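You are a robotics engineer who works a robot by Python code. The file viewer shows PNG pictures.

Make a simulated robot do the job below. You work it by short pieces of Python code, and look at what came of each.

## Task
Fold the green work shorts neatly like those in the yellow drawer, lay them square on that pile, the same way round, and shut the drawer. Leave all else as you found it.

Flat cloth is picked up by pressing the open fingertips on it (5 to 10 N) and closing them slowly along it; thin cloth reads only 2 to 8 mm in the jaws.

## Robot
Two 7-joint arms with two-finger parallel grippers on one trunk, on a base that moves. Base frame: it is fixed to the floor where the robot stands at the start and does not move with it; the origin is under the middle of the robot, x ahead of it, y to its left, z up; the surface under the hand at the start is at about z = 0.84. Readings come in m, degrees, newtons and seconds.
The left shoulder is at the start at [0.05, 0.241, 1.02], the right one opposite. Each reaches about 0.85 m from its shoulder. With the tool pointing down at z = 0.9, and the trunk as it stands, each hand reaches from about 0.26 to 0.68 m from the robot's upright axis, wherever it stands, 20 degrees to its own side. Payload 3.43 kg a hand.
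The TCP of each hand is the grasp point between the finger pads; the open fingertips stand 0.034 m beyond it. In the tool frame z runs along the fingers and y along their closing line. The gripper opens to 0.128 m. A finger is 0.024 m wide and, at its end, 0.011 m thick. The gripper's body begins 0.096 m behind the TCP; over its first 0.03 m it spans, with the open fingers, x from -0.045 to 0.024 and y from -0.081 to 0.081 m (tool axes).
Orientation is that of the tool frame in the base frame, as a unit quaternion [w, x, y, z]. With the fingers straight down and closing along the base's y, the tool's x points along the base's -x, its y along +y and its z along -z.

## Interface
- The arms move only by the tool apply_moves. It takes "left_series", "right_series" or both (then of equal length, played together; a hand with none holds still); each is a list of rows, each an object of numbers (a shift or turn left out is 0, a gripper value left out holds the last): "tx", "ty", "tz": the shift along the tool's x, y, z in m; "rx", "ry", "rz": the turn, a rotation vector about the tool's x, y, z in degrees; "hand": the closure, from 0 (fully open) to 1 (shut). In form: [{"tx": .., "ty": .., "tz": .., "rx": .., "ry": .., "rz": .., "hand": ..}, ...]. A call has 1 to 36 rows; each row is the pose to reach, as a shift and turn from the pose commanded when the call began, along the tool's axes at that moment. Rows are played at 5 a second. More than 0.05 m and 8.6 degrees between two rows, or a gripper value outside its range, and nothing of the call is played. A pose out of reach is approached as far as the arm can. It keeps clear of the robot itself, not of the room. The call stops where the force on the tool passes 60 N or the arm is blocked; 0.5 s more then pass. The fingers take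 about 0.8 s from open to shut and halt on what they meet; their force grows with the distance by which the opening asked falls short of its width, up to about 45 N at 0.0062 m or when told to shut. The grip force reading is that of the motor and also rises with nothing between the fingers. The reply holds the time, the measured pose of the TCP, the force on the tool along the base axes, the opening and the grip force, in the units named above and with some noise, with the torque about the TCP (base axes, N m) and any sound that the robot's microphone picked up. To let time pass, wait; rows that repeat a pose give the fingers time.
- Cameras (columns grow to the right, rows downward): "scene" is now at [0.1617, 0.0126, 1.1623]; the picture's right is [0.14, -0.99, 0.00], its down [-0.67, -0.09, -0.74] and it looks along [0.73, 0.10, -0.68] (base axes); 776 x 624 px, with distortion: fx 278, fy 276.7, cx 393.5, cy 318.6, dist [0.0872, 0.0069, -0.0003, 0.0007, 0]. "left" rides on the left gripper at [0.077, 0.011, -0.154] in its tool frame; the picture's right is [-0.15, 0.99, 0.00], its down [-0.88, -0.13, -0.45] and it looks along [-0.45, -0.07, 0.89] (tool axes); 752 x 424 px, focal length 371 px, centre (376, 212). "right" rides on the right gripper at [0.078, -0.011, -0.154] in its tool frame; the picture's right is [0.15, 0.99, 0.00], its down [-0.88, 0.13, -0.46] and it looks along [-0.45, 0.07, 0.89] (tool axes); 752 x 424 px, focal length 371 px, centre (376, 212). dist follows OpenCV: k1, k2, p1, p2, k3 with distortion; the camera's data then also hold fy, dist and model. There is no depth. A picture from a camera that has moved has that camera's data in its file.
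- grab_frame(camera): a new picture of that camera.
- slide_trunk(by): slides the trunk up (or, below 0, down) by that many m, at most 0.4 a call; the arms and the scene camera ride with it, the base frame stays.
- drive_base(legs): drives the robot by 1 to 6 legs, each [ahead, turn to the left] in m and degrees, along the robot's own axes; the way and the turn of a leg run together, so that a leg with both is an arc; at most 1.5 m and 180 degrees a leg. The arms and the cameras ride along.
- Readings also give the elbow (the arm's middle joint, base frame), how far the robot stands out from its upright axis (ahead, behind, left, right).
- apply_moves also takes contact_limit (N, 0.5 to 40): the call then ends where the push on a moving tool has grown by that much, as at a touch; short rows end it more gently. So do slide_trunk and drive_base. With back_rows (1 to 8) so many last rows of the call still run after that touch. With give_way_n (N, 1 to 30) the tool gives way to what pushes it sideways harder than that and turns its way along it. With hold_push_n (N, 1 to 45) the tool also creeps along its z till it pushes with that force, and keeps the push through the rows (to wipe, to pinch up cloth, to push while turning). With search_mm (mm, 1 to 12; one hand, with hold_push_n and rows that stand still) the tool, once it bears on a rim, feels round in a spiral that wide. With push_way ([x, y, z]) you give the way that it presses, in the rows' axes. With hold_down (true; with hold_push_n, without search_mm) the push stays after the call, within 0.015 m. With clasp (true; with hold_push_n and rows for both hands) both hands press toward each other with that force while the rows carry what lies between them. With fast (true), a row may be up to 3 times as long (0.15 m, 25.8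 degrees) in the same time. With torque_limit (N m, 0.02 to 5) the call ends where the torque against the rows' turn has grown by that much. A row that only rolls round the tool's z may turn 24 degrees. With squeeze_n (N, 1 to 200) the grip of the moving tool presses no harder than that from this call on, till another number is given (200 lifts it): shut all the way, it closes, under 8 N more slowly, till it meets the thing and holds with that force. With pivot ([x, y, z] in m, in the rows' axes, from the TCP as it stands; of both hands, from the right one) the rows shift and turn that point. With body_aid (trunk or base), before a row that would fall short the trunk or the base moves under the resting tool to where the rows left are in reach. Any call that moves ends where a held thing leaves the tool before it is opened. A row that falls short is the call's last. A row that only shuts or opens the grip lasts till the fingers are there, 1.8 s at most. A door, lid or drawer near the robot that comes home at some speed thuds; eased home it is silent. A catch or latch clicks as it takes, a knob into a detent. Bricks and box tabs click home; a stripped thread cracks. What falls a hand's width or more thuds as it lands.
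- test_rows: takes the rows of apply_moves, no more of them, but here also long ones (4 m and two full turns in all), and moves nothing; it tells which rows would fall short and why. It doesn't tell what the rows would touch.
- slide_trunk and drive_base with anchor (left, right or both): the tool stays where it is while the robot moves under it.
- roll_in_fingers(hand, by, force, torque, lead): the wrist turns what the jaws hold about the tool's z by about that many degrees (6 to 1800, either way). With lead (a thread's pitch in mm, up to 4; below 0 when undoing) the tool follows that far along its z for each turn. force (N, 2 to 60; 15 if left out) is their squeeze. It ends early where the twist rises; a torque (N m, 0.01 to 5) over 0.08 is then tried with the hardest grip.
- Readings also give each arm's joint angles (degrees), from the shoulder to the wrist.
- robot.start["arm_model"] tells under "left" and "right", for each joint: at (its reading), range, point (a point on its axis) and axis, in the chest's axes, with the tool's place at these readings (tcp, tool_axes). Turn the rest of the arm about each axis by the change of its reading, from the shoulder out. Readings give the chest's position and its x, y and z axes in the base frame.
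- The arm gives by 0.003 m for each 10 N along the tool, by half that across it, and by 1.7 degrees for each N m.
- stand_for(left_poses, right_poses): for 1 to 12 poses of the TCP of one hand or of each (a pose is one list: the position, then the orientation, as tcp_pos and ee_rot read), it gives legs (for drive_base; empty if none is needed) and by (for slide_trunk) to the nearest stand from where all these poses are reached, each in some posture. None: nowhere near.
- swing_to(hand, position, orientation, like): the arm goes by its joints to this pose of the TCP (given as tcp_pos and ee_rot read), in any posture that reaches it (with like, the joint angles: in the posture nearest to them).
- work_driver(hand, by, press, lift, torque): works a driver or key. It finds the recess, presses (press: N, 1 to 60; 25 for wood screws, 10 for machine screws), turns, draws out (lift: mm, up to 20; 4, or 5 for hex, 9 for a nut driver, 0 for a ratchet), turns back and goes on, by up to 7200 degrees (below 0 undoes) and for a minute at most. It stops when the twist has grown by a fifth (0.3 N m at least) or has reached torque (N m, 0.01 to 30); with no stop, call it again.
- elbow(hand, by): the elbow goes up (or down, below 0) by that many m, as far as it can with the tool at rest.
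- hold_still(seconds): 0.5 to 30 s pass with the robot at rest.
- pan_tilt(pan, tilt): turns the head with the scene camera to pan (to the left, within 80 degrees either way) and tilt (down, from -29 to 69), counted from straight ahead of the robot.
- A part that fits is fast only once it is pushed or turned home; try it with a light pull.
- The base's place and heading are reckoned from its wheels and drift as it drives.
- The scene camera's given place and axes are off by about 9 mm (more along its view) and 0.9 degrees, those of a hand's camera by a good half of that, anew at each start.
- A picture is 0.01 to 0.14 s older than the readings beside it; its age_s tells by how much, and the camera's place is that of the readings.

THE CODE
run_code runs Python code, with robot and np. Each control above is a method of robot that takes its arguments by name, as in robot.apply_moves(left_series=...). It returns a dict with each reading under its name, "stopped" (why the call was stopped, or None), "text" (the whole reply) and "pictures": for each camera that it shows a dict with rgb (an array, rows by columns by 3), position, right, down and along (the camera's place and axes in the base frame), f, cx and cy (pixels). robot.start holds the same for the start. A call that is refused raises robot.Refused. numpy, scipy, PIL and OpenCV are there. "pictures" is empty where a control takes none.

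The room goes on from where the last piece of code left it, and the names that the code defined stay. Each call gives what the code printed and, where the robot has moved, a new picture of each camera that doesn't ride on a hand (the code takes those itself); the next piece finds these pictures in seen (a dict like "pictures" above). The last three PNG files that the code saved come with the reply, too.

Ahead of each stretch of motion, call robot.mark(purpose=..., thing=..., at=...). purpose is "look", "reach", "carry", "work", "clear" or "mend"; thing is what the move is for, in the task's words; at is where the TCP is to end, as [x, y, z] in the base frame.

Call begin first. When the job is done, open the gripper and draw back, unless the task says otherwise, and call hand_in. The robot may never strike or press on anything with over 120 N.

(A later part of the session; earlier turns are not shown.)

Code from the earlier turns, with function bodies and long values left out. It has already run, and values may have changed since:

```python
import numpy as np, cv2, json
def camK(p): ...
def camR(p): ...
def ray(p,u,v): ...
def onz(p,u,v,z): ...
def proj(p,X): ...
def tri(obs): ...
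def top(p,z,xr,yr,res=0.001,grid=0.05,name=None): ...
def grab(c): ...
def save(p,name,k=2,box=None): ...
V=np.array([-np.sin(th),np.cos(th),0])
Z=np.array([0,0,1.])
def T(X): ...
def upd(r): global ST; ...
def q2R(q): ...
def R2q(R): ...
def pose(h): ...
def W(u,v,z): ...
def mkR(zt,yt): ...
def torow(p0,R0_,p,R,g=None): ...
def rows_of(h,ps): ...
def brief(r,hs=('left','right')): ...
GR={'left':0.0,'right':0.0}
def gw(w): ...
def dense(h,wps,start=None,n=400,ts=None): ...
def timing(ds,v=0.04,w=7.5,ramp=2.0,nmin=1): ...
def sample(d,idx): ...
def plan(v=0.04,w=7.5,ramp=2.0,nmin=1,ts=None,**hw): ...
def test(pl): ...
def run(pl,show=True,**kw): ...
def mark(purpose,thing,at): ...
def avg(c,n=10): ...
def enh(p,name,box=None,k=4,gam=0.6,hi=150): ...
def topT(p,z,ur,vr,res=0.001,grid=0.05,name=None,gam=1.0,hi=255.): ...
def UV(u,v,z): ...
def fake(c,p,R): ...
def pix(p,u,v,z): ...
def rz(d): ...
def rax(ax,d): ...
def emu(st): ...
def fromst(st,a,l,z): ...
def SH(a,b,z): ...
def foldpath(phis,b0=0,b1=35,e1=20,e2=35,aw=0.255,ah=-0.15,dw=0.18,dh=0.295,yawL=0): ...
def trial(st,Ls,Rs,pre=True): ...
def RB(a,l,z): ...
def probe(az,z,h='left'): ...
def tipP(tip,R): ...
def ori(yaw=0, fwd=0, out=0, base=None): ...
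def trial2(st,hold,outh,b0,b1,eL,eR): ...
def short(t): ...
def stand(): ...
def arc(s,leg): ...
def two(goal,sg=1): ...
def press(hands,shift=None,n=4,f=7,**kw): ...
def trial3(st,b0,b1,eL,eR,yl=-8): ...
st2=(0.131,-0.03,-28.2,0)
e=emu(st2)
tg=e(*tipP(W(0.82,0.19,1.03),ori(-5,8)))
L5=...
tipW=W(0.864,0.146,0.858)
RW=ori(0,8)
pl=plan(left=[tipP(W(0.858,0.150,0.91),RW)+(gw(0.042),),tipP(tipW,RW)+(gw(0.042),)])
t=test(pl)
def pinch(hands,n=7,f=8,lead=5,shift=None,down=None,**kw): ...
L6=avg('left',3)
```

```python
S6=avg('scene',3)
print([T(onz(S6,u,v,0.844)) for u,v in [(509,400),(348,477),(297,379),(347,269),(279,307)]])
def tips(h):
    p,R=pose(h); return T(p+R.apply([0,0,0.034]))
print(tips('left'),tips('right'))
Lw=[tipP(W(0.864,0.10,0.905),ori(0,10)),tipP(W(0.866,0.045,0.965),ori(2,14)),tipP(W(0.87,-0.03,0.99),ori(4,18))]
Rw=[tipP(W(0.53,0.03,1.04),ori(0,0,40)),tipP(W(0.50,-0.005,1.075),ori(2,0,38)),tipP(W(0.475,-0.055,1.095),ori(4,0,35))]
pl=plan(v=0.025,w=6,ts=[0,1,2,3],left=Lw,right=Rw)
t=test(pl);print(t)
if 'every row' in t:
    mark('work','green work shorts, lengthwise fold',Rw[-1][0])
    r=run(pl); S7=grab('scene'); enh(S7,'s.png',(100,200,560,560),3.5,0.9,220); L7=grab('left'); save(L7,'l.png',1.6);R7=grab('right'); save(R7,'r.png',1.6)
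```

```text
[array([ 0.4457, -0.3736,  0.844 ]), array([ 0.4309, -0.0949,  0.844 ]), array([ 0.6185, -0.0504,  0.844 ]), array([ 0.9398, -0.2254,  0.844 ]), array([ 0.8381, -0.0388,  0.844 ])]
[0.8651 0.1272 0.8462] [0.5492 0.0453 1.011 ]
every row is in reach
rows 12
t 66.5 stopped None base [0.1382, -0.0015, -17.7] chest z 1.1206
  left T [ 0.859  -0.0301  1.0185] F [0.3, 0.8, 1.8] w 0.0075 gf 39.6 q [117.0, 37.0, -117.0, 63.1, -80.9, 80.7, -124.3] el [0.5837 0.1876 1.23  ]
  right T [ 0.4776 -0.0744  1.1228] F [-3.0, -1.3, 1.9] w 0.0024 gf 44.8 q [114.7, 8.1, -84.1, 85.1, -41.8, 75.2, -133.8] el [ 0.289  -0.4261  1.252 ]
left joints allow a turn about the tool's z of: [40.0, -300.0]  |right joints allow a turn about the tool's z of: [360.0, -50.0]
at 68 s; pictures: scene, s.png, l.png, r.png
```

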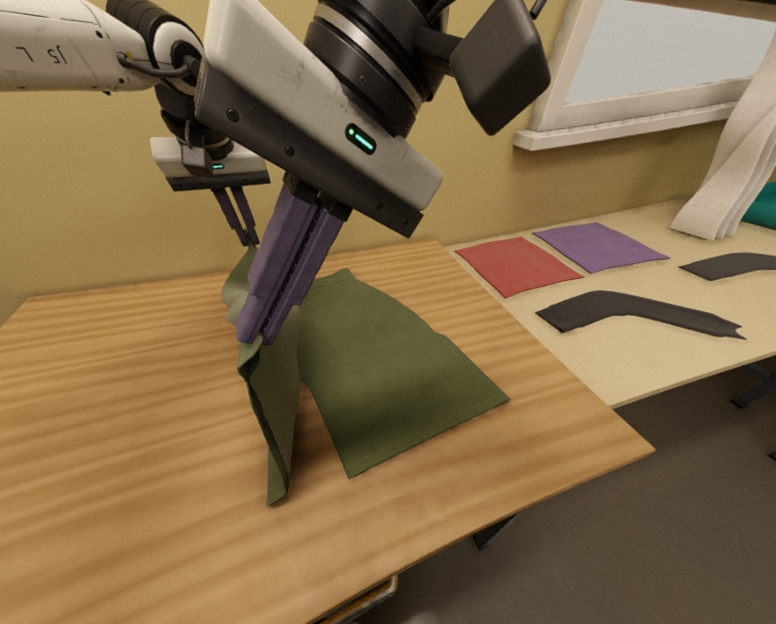

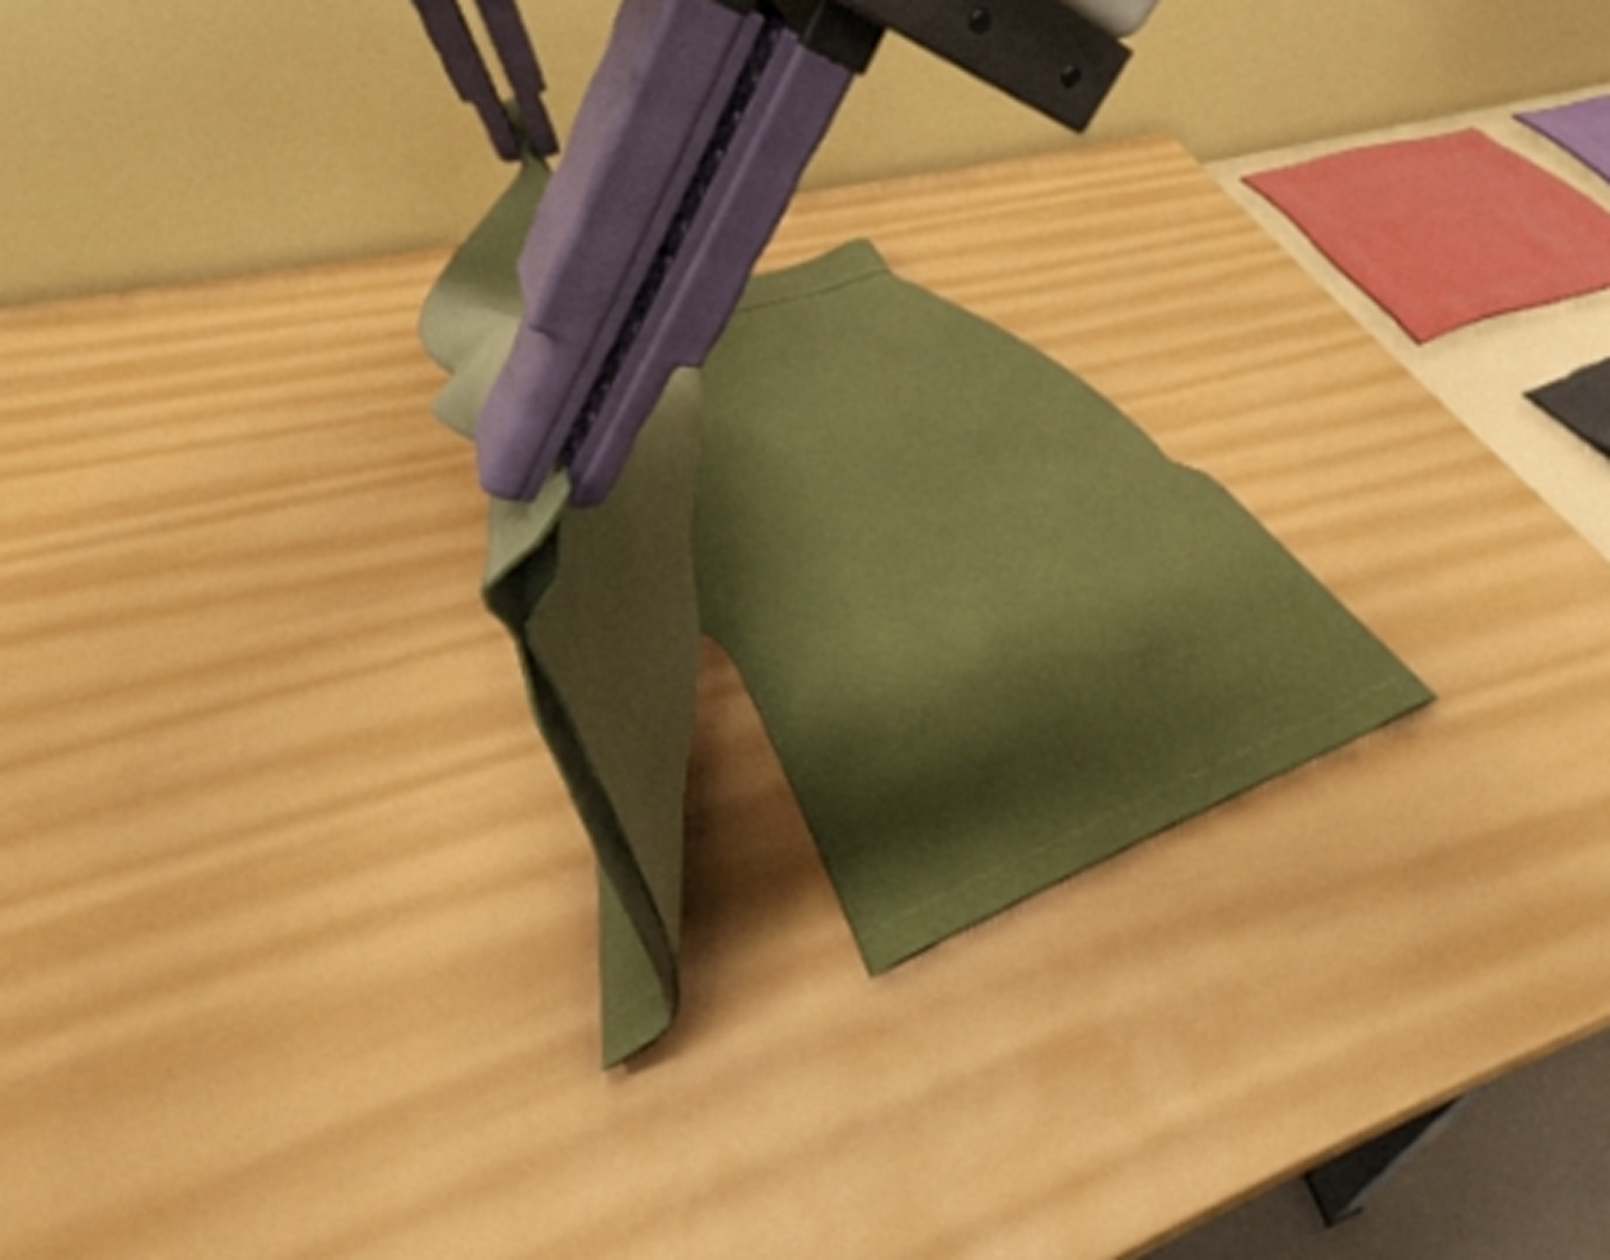

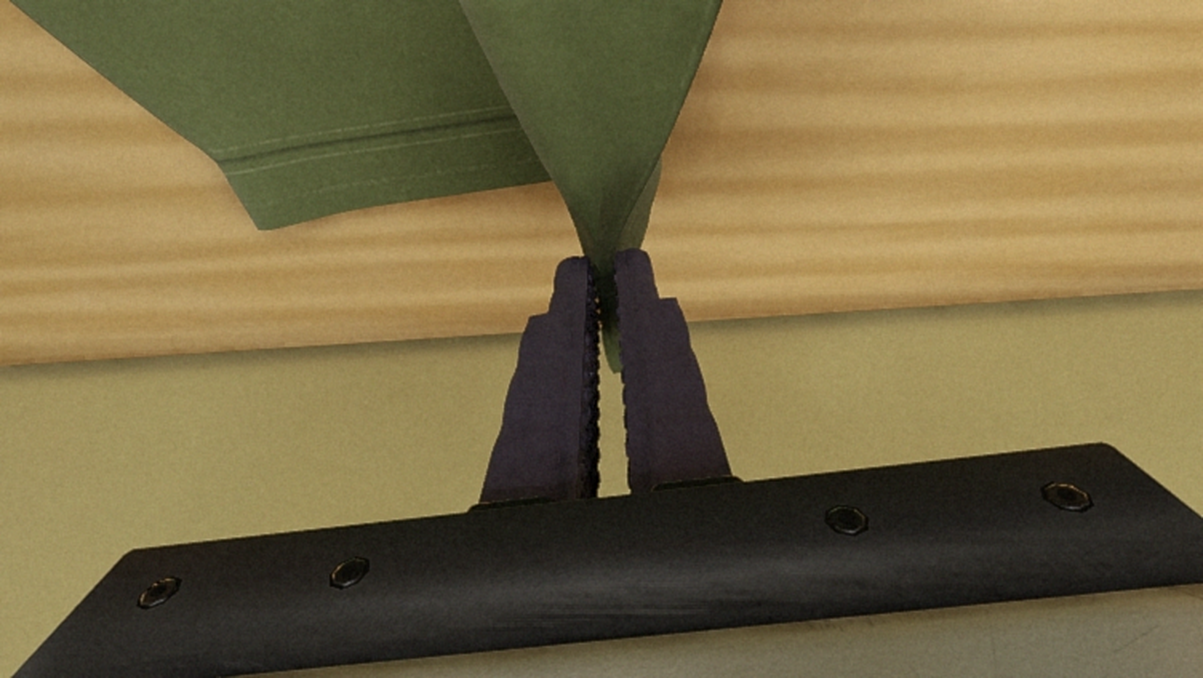

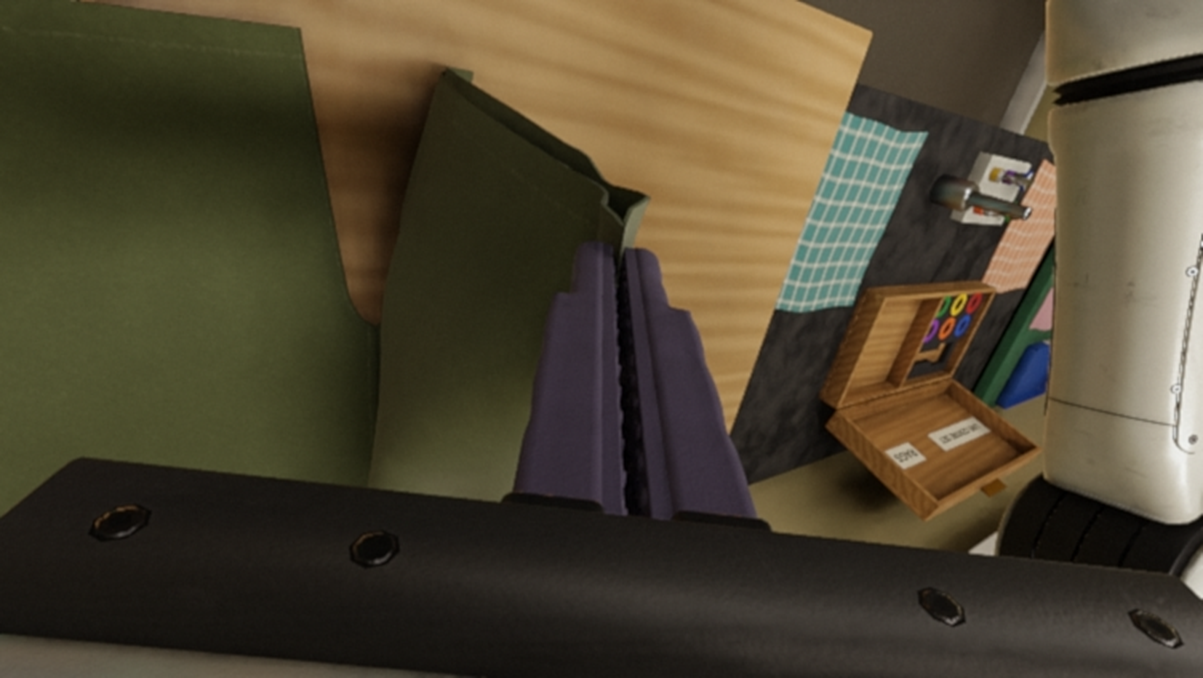

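```python
print([T(onz(L7,u/1.6,v/1.6,0.85)) for u,v in [(260,230),(217,161)]])
Lw=[tipP(W(0.874,-0.09,0.977),ori(6,21)),tipP(W(0.878,-0.14,0.945),ori(8,24)),tipP(W(0.881,-0.175,0.905),ori(9,27)),tipP(W(0.882,-0.19,0.868),ori(10,28))]
Rw=[tipP(W(0.472,-0.155,1.07),ori(5,0,35)),tipP(W(0.472,-0.24,1.01),ori(6,0,36)),tipP(W(0.473,-0.298,0.935),ori(7,0,38)),tipP(W(0.474,-0.32,0.868),ori(8,0,40))]
pl=plan(v=0.028,w=6,ts=[0,1.05,2.1,3.05,3.8],left=Lw,right=Rw)
t=test(pl);print(t)
if 'every row' in t:
    mark('work','green work shorts, lengthwise fold',Rw[-1][0])
    r=run(pl); S8=avg('scene',3); enh(S8,'s.png',(230,220,580,520),4.5,0.9,200); L8=avg('left',2); save(L8,'l.png',1.6);R8=avg('right',2); enh(R8,'r.png',None,1.6,0.8,200)
```

```text
[array([ 0.9172, -0.2245,  0.85  ]), array([ 0.874 , -0.2264,  0.85  ])]
every row is in reach
rows 16
t 71.5 stopped None base [0.1381, -0.0015, -17.7] chest z 1.1212
  left T [ 0.866  -0.1924  0.8982] F [0.2, 0.0, 2.2] w 0.0073 gf 39.9 q [98.2, 8.1, -120.1, 39.6, -89.8, 68.7, -106.2] el [0.5762 0.0247 1.155 ]
  right T [ 0.4791 -0.342   0.8945] F [-0.2, -3.1, 1.1] w 0.0024 gf 45.3 q [69.2, 33.0, -64.4, 78.6, -70.3, 95.6, -172.0] el [ 0.2038 -0.5258  1.033 ]
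left joints allow a turn about the tool's z of: [60.0, -280.0]  |right joints allow a turn about the tool's z of: [360.0, 0.0]
at 72 s; pictures: scene, s.png, l.png, r.png
```

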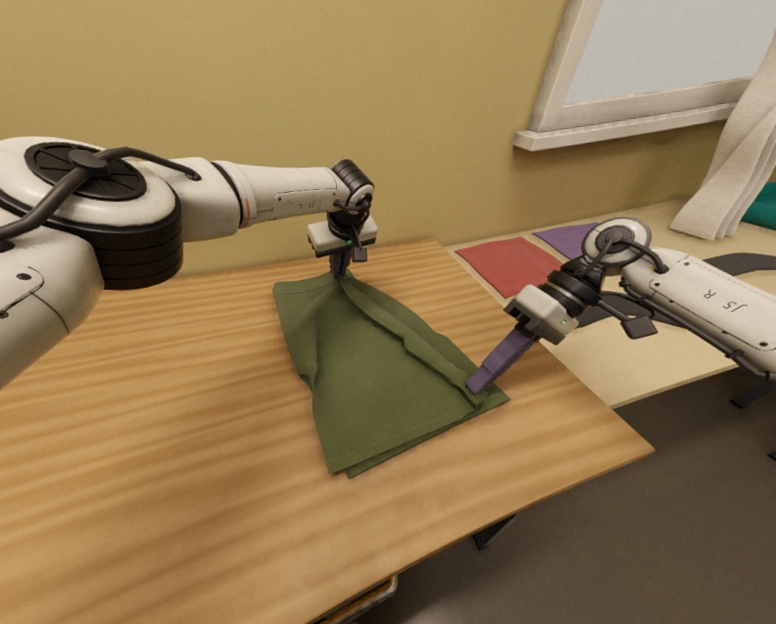

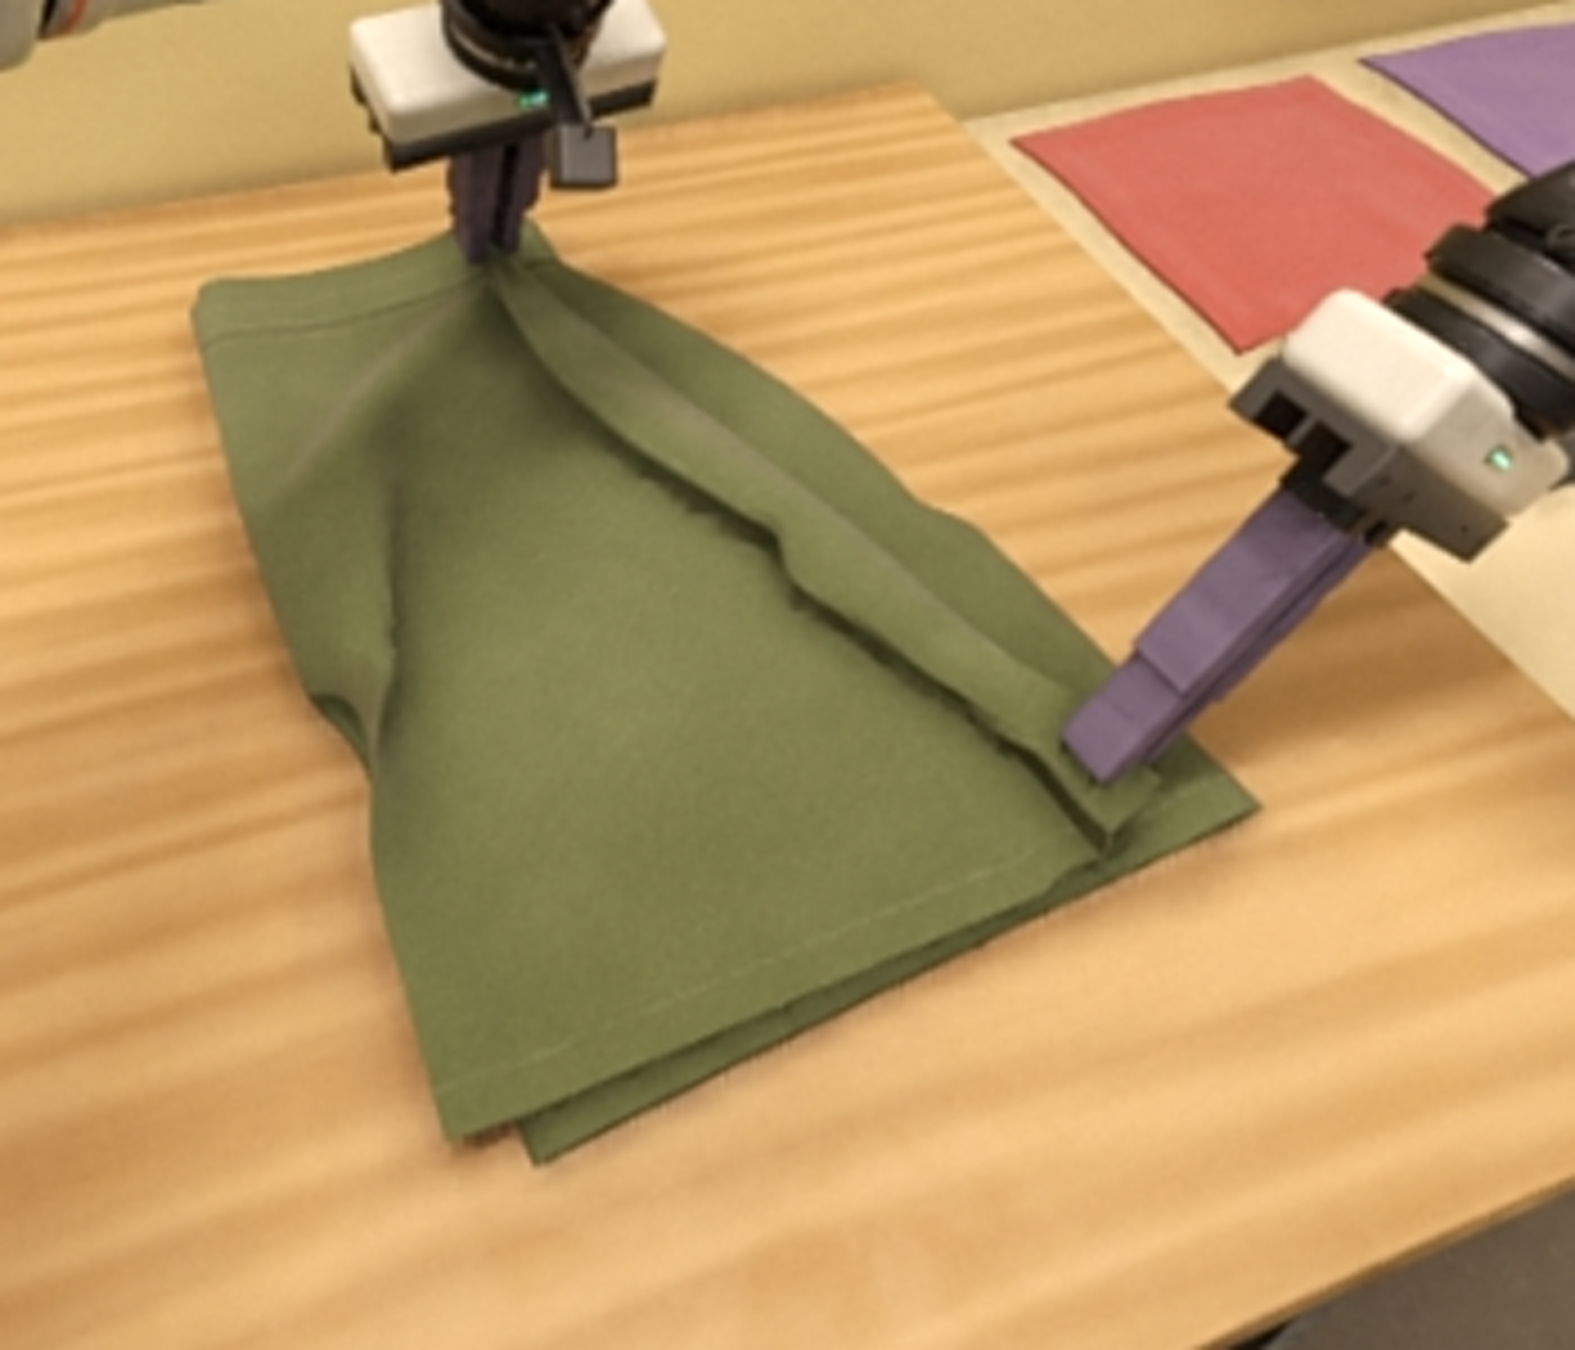

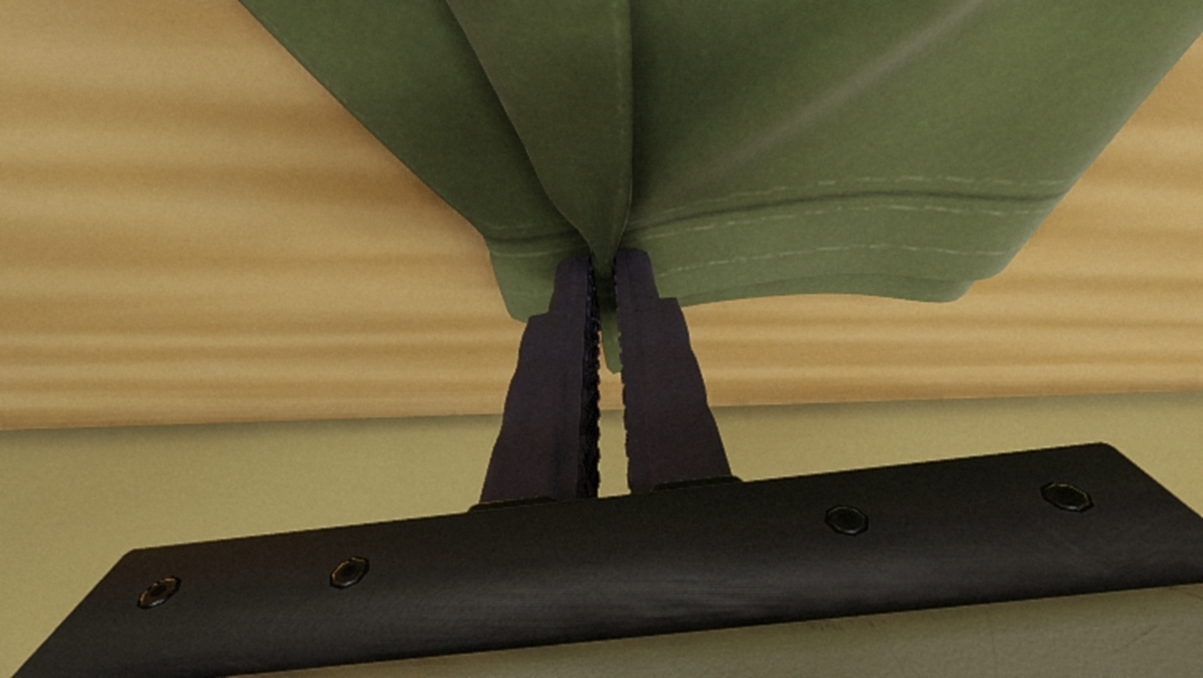

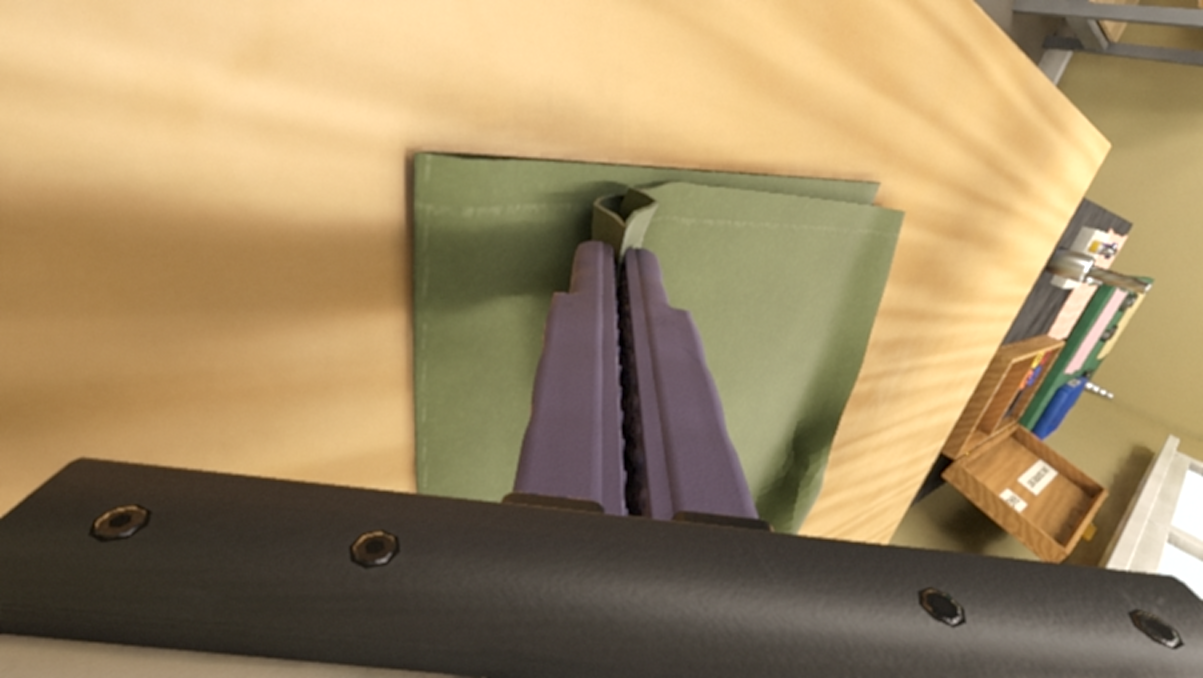

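```python
topT(S8,0.846,(0.38,1.0),(-0.45,0.08),0.0005,name='c.png',gam=0.9,hi=200)
print(tips('left'),tips('right'))
print([T(onz(R8,u/1.6,v/1.6,0.845)) for u,v in [(416,152),(879,183),(904,211)]])
print([T(onz(L8,u/1.6,v/1.6,0.85)) for u,v in [(510,315),(486,240),(955,299),(1062,200)]])
```

```text
[ 0.8818 -0.1896  0.8683] [ 0.4762 -0.3206  0.8683]
[array([ 0.4435, -0.3809,  0.845 ]), array([ 0.4213, -0.0945,  0.845 ]), array([ 0.4343, -0.0416,  0.845 ])]
[array([ 0.9173, -0.2247,  0.85  ]), array([ 0.8742, -0.2293,  0.85  ]), array([ 0.9158, -0.036 ,  0.85  ]), array([ 0.8607, -0.027 ,  0.85  ])]
at 72 s; pictures: c.png
```

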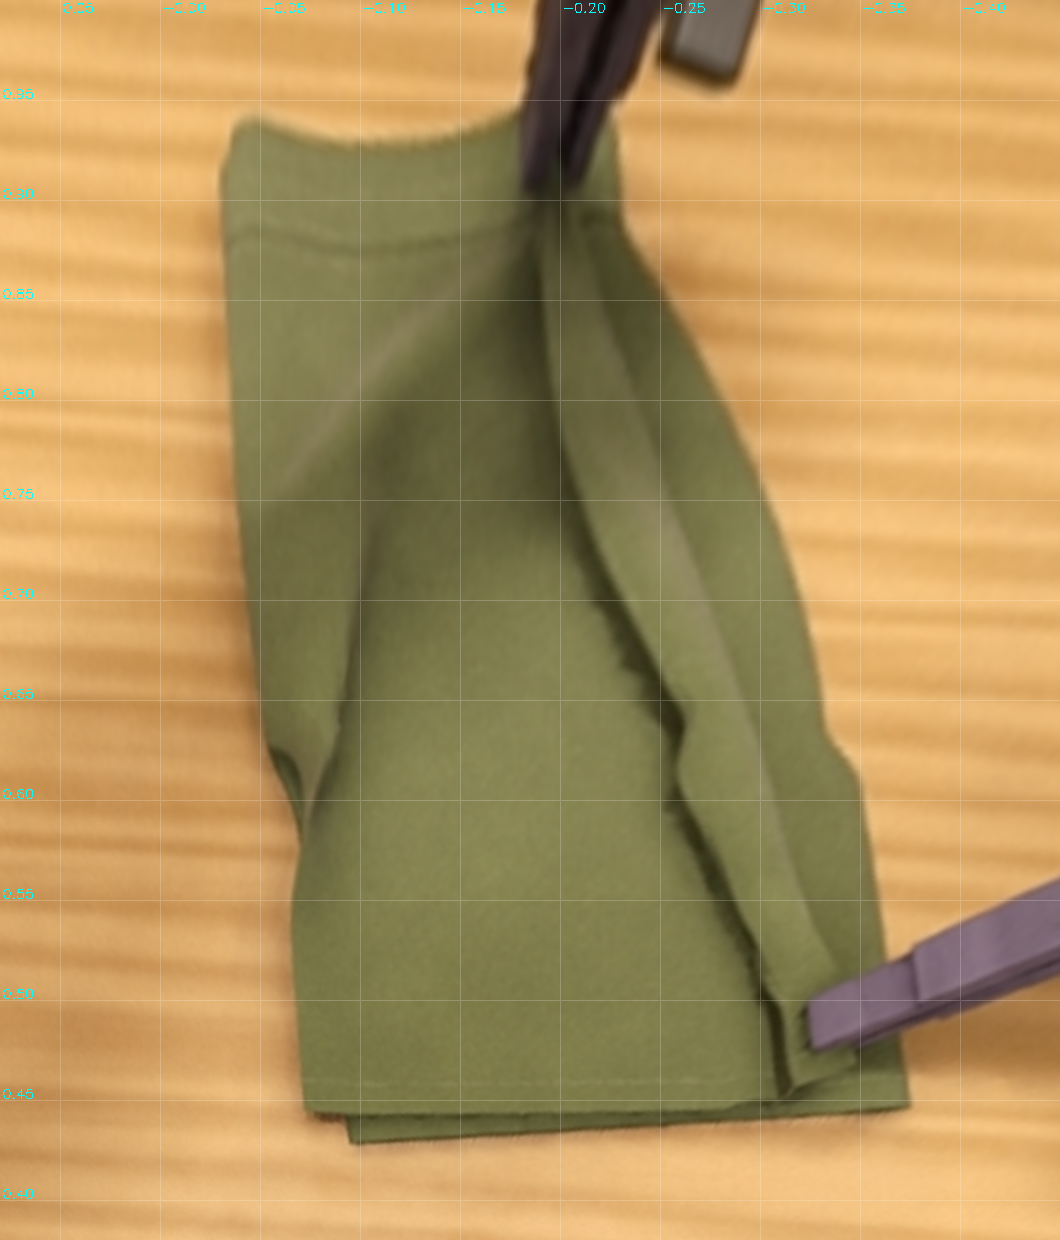

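```python
Lw=[tipP(W(0.881,-0.194,0.862),ori(10,28))]
Rw=[tipP(W(0.468,-0.343,0.863),ori(2,0,40))]
pl=plan(v=0.012,w=3,ramp=1.5,left=Lw,right=Rw)
t=test(pl);print(t)
if 'every row' in t:
    r=run(pl); S8=avg('scene',3); topT(S8,0.846,(0.38,1.0),(-0.45,0.08),0.0005,name='c.png',gam=0.9,hi=200)
```

```text
every row is in reach
rows 4
t 73.1 stopped None base [0.1381, -0.0015, -17.7] chest z 1.1212
  left T [ 0.8649 -0.1969  0.8925] F [0.4, -0.9, 1.6] w 0.0073 gf 39.9 q [97.0, 6.4, -119.7, 36.6, -89.3, 69.1, -107.1] el [0.5724 0.0163 1.149 ]
  right T [ 0.4689 -0.3649  0.889 ] F [-1.9, -0.6, 2.7] w 0.0024 gf 44.6 q [66.9, 38.3, -62.9, 81.2, -69.6, 92.9, -170.4] el [ 0.1766 -0.5385  1.03  ]
left joints allow a turn about the tool's z of: [60.0, -280.0]  |right joints allow a turn about the tool's z of: [360.0, 0.0]
at 73 s; pictures: scene, c.png
```

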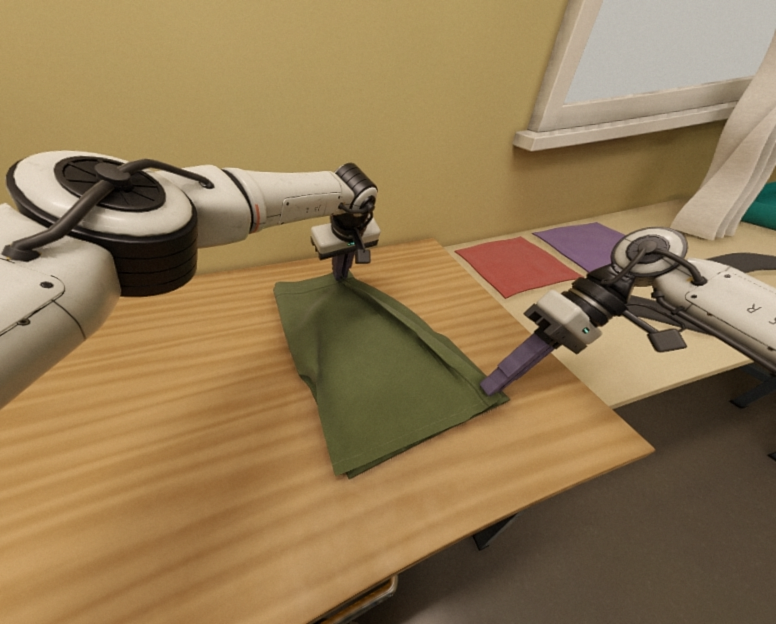

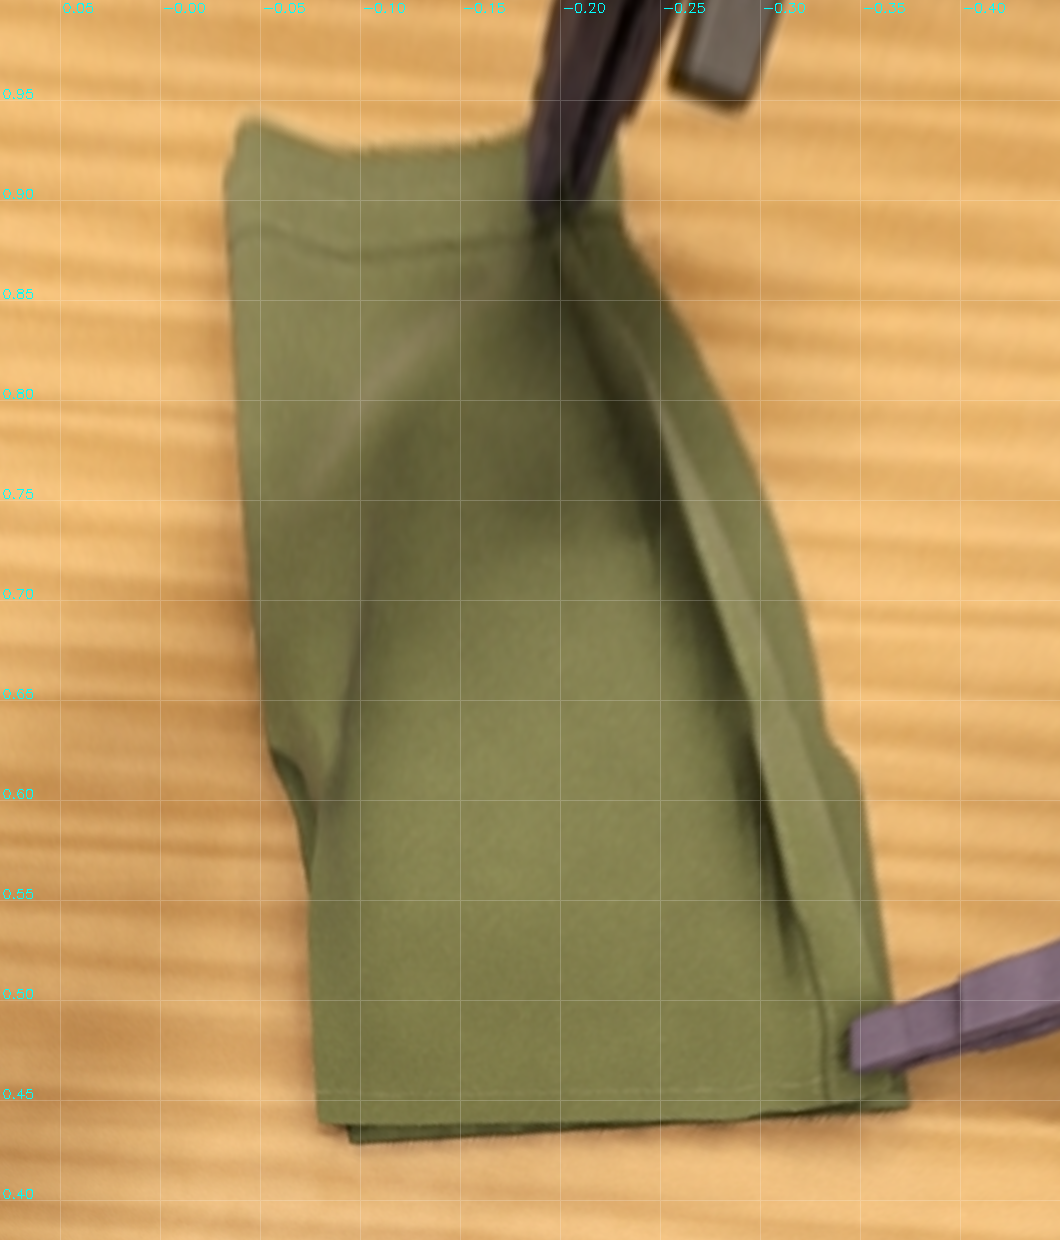

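```python
Lw=[tipP(W(0.877,-0.228,0.866),ori(8,30))+(gw(0.04),),tipP(W(0.84,-0.225,0.93),ori(4,26))+(gw(0.045),),tipP(W(0.70,0.02,1.04),ori(-10,10))+(gw(0.05),)]
Rw=[tipP(W(0.468,-0.385,0.885),ori(0,0,40))+(gw(0.04),),tipP(W(0.47,-0.42,0.93),ori(-3,0,33))+(gw(0.045),),tipP(W(0.48,-0.44,1.0),ori(-10,0,15))+(gw(0.05),)]
GR['left']=gw(0.035);GR['right']=gw(0.035)
pl=plan(v=0.035,w=6,ramp=3,ts=[0,1,2,4],left=Lw,right=Rw)
for h in pl: pl[h]=[pose(h)+(gw(0.035),)]+pl[h]
t=test(pl);print(t)
if 'every row' in t:
    mark('clear','green work shorts',Rw[-1][0])
    r=run(pl); S9=avg('scene',4); topT(S9,0.846,(0.38,1.0),(-0.45,0.08),0.0005,name='c.png',gam=0.9,hi=200); enh(S9,'s.png',(230,220,580,520),4.5,0.9,200)
    R9=avg('right',2); enh(R9,'r.png',None,1.6,0.8,200)
```

```text
every row is in reach
rows 17
t 77.8 stopped None base [0.1382, -0.0015, -17.7] chest z 1.1208
  left T [0.6941 0.0211 1.0729] F [1.8, -1.6, 0.5] w 0.0483 gf 0.0 q [134.0, 56.5, -113.4, 100.5, -73.6, 94.7, -120.3] el [0.5388 0.3002 1.245 ]
  right T [ 0.4783 -0.4482  1.0328] F [-0.2, -1.7, 0.0] w 0.0503 gf 0.0 q [93.5, 37.6, -69.1, 78.7, -77.2, 107.2, -153.3] el [ 0.1938 -0.5441  1.144 ]
left joints allow a turn about the tool's z of: [50.0, -300.0]  |right joints allow a turn about the tool's z of: [330.0, -20.0]
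at 78 s; pictures: scene, c.png, s.png, r.png
```

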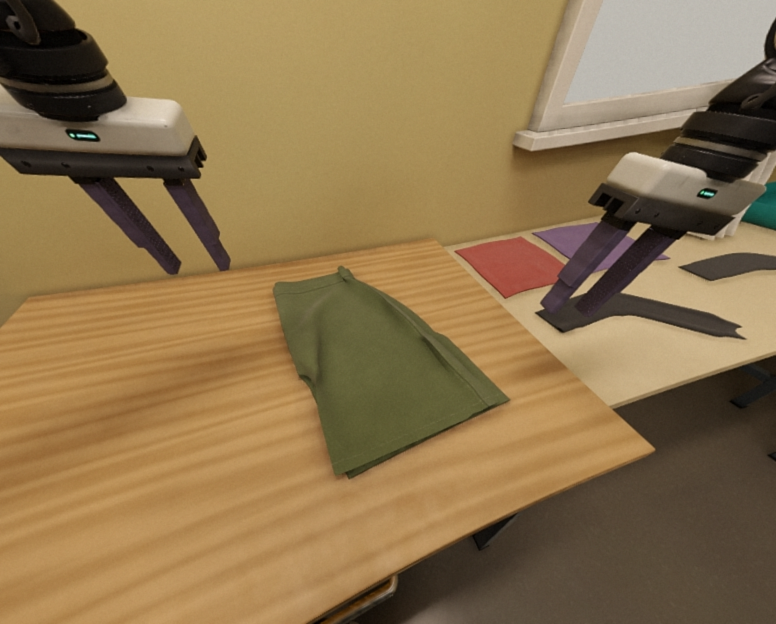

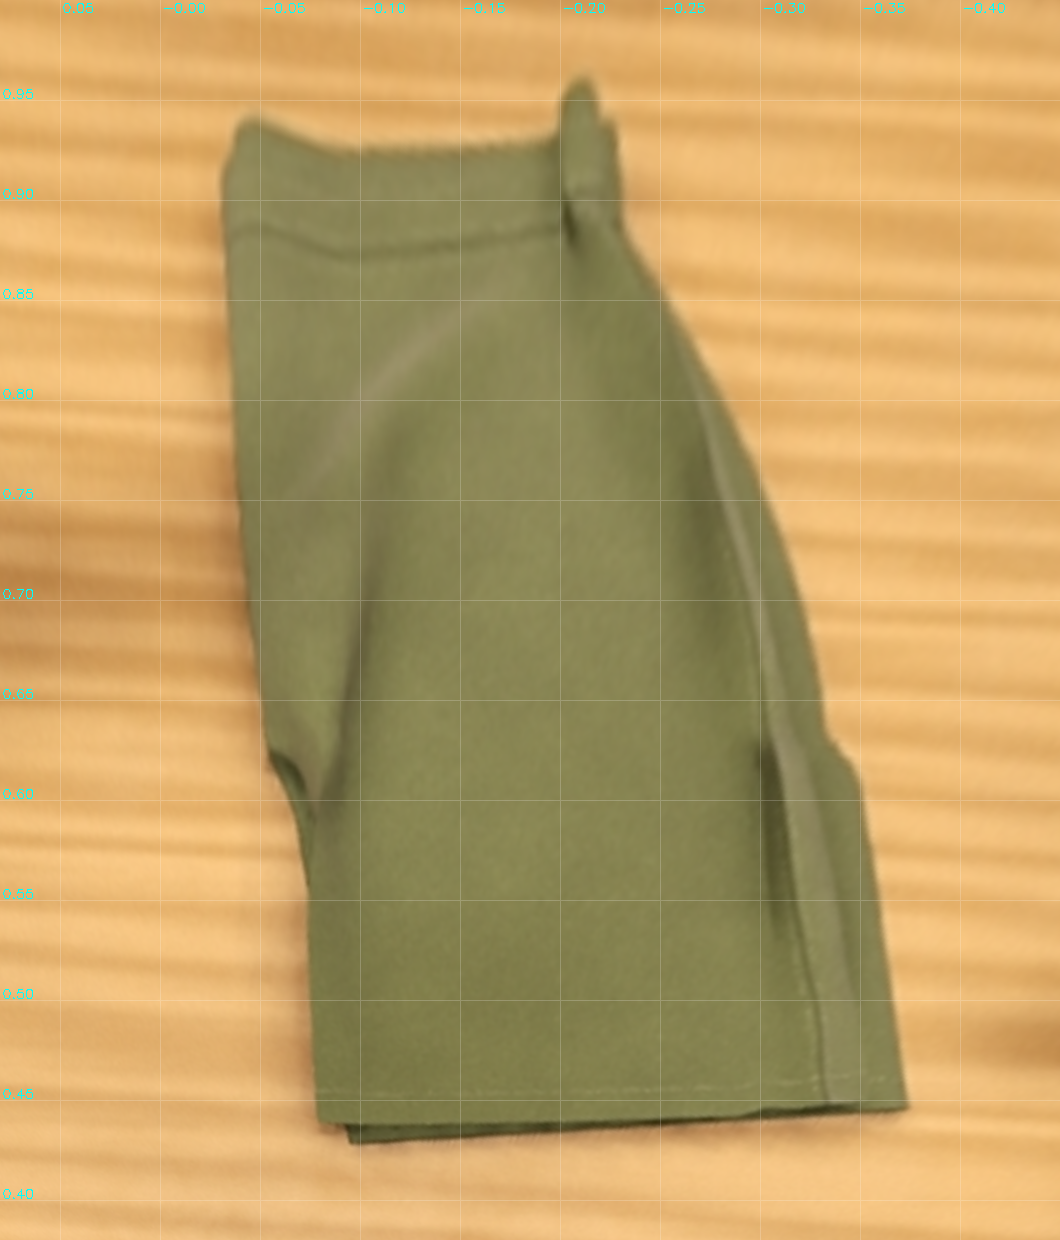

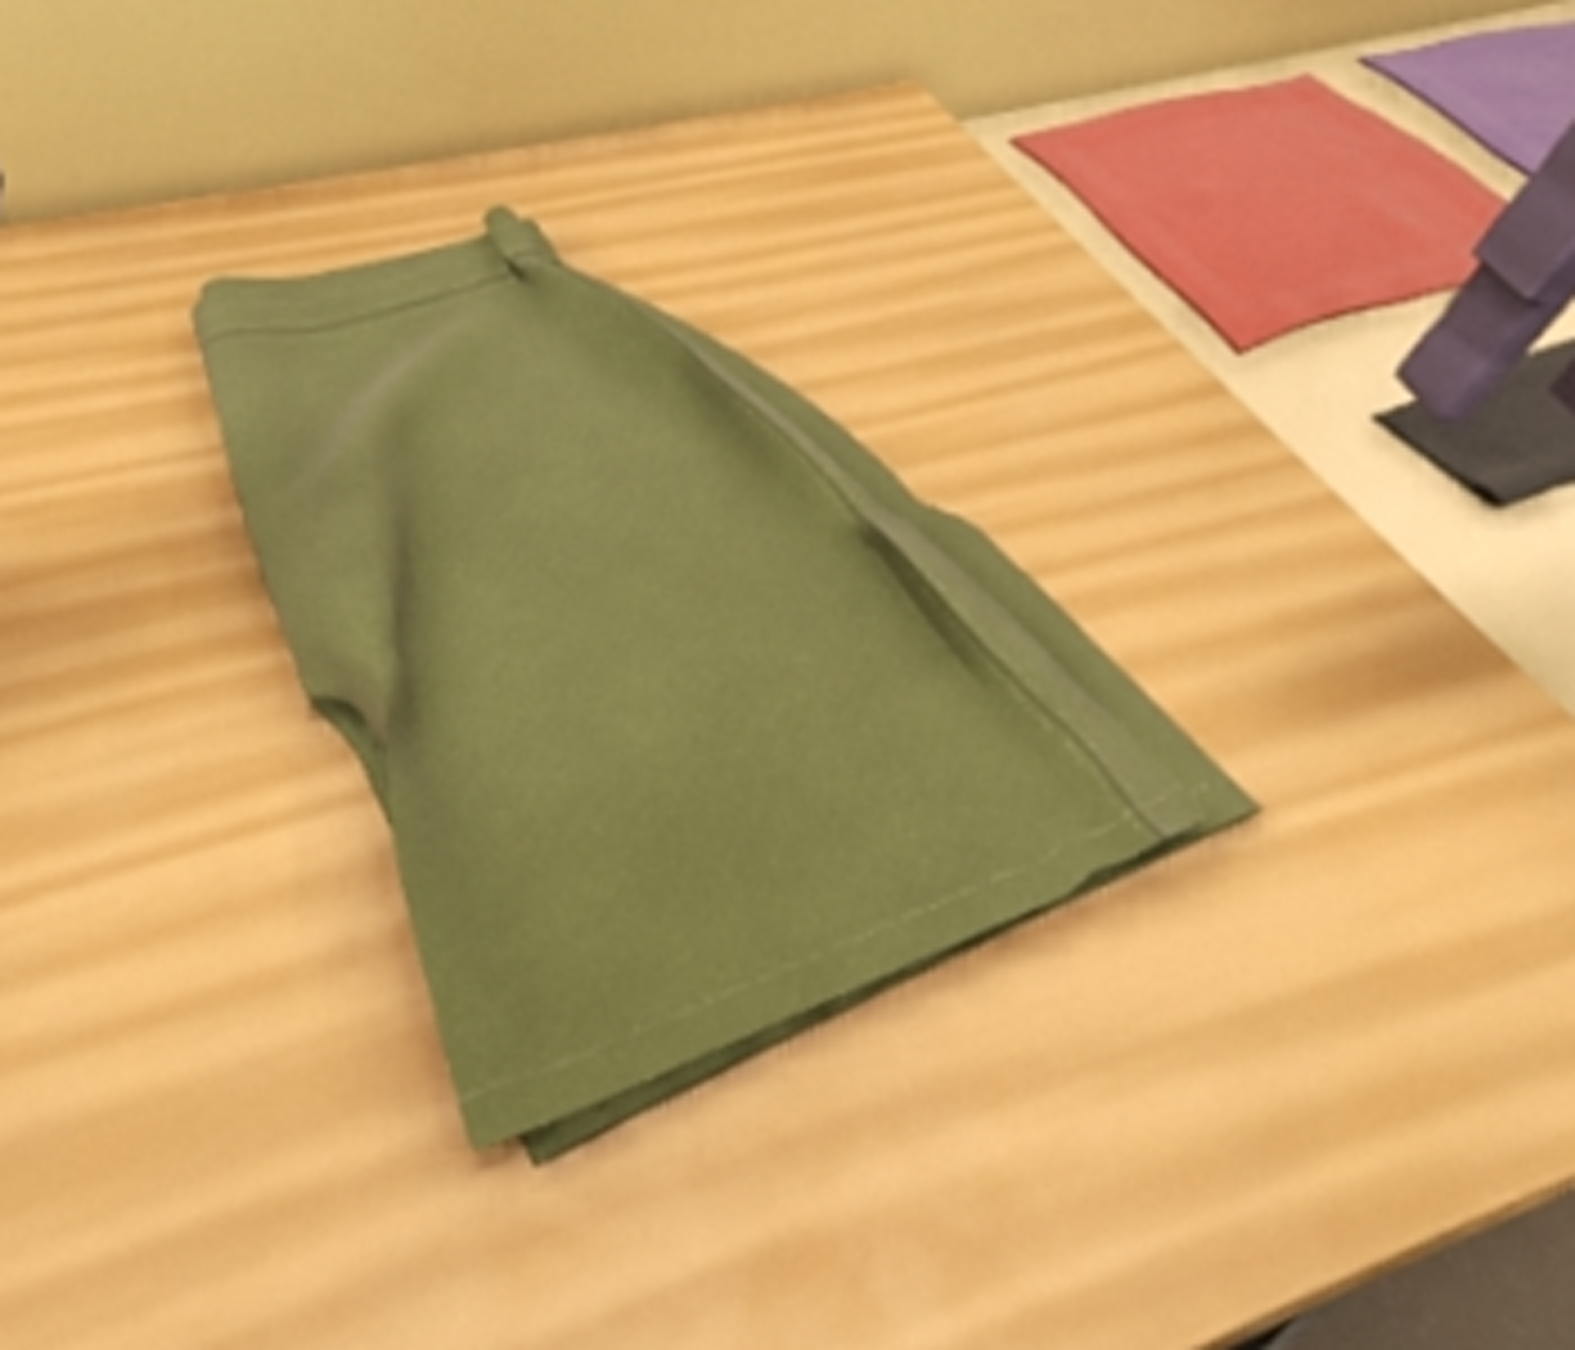

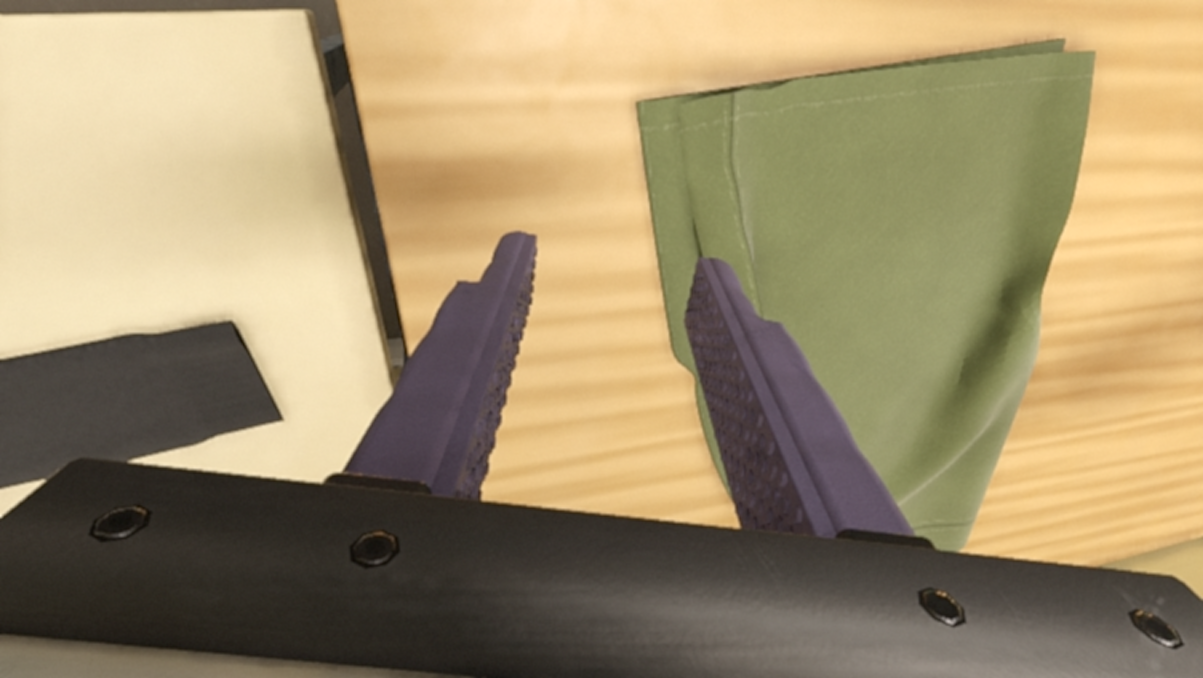

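```python
def trial4(st):
    e=emu(st) if st else (lambda p,R:(p,R))
    l=[pose('left')]*2+[tipP(W(0.645,-0.06,0.93),ori(4,0,-5)),tipP(W(0.645,-0.06,0.842),ori(4,0,-5)),tipP(W(0.645,-0.085,0.842),ori(4,0,-10)),tipP(W(0.645,-0.085,0.97),ori(4,10,-12)),tipP(W(0.62,-0.085,1.13),ori(4,30,-15)),tipP(W(0.5,-0.085,0.95),ori(4,35,-15))]
    r_=[tipP(W(0.5325,-0.30,0.845),ori(-80)),tipP(W(0.5325,-0.33,0.845),ori(-75)),tipP(W(0.663,-0.305,0.93),ori(4,0,5)),tipP(W(0.663,-0.305,0.842),ori(4,0,5)),tipP(W(0.663,-0.283,0.842),ori(4,0,10)),tipP(W(0.663,-0.283,0.97),ori(4,10,12)),tipP(W(0.638,-0.283,1.13),ori(4,30,15)),tipP(W(0.518,-0.283,0.95),ori(4,35,15))]
    l=l[:2]+[e(*x) for x in l[2:]]
    return short(robot.test_rows(left_series=rows_of('left',l),right_series=rows_of('right',[e(*x) for x in r_]))['text'])
for st in [None,(0.135,-0.03,-15,0),(0.135,-0.03,-5,0),(0.10,-0.02,-10,0)]: print(st,trial4(st))
```

```text
None left hand would fall short: row 8 (row 8: joint 4 at its end (1 is at the shoulder); short by 0.054 m and 1.0 degrees; the last pose is in reach with the trunk moved by -0.1 m || right hand would fall short: row 3, 4, 5, 6 (row 3: joint 7 at its end (1 is at the shoulder); short by 0.01 m and 4.0 degrees
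(0.135, -0.03, -15, 0) every row is in reach
(0.135, -0.03, -5, 0) right hand would fall short: row 8 (row 8: joint 4 at its end (1 is at the shoulder); short by 0.006 m and 0.0 degrees; the last pose is in reach with the trunk moved by -0.05 m
(0.1, -0.02, -10, 0) every row is in reach
at 78 s; pictures: scene
```

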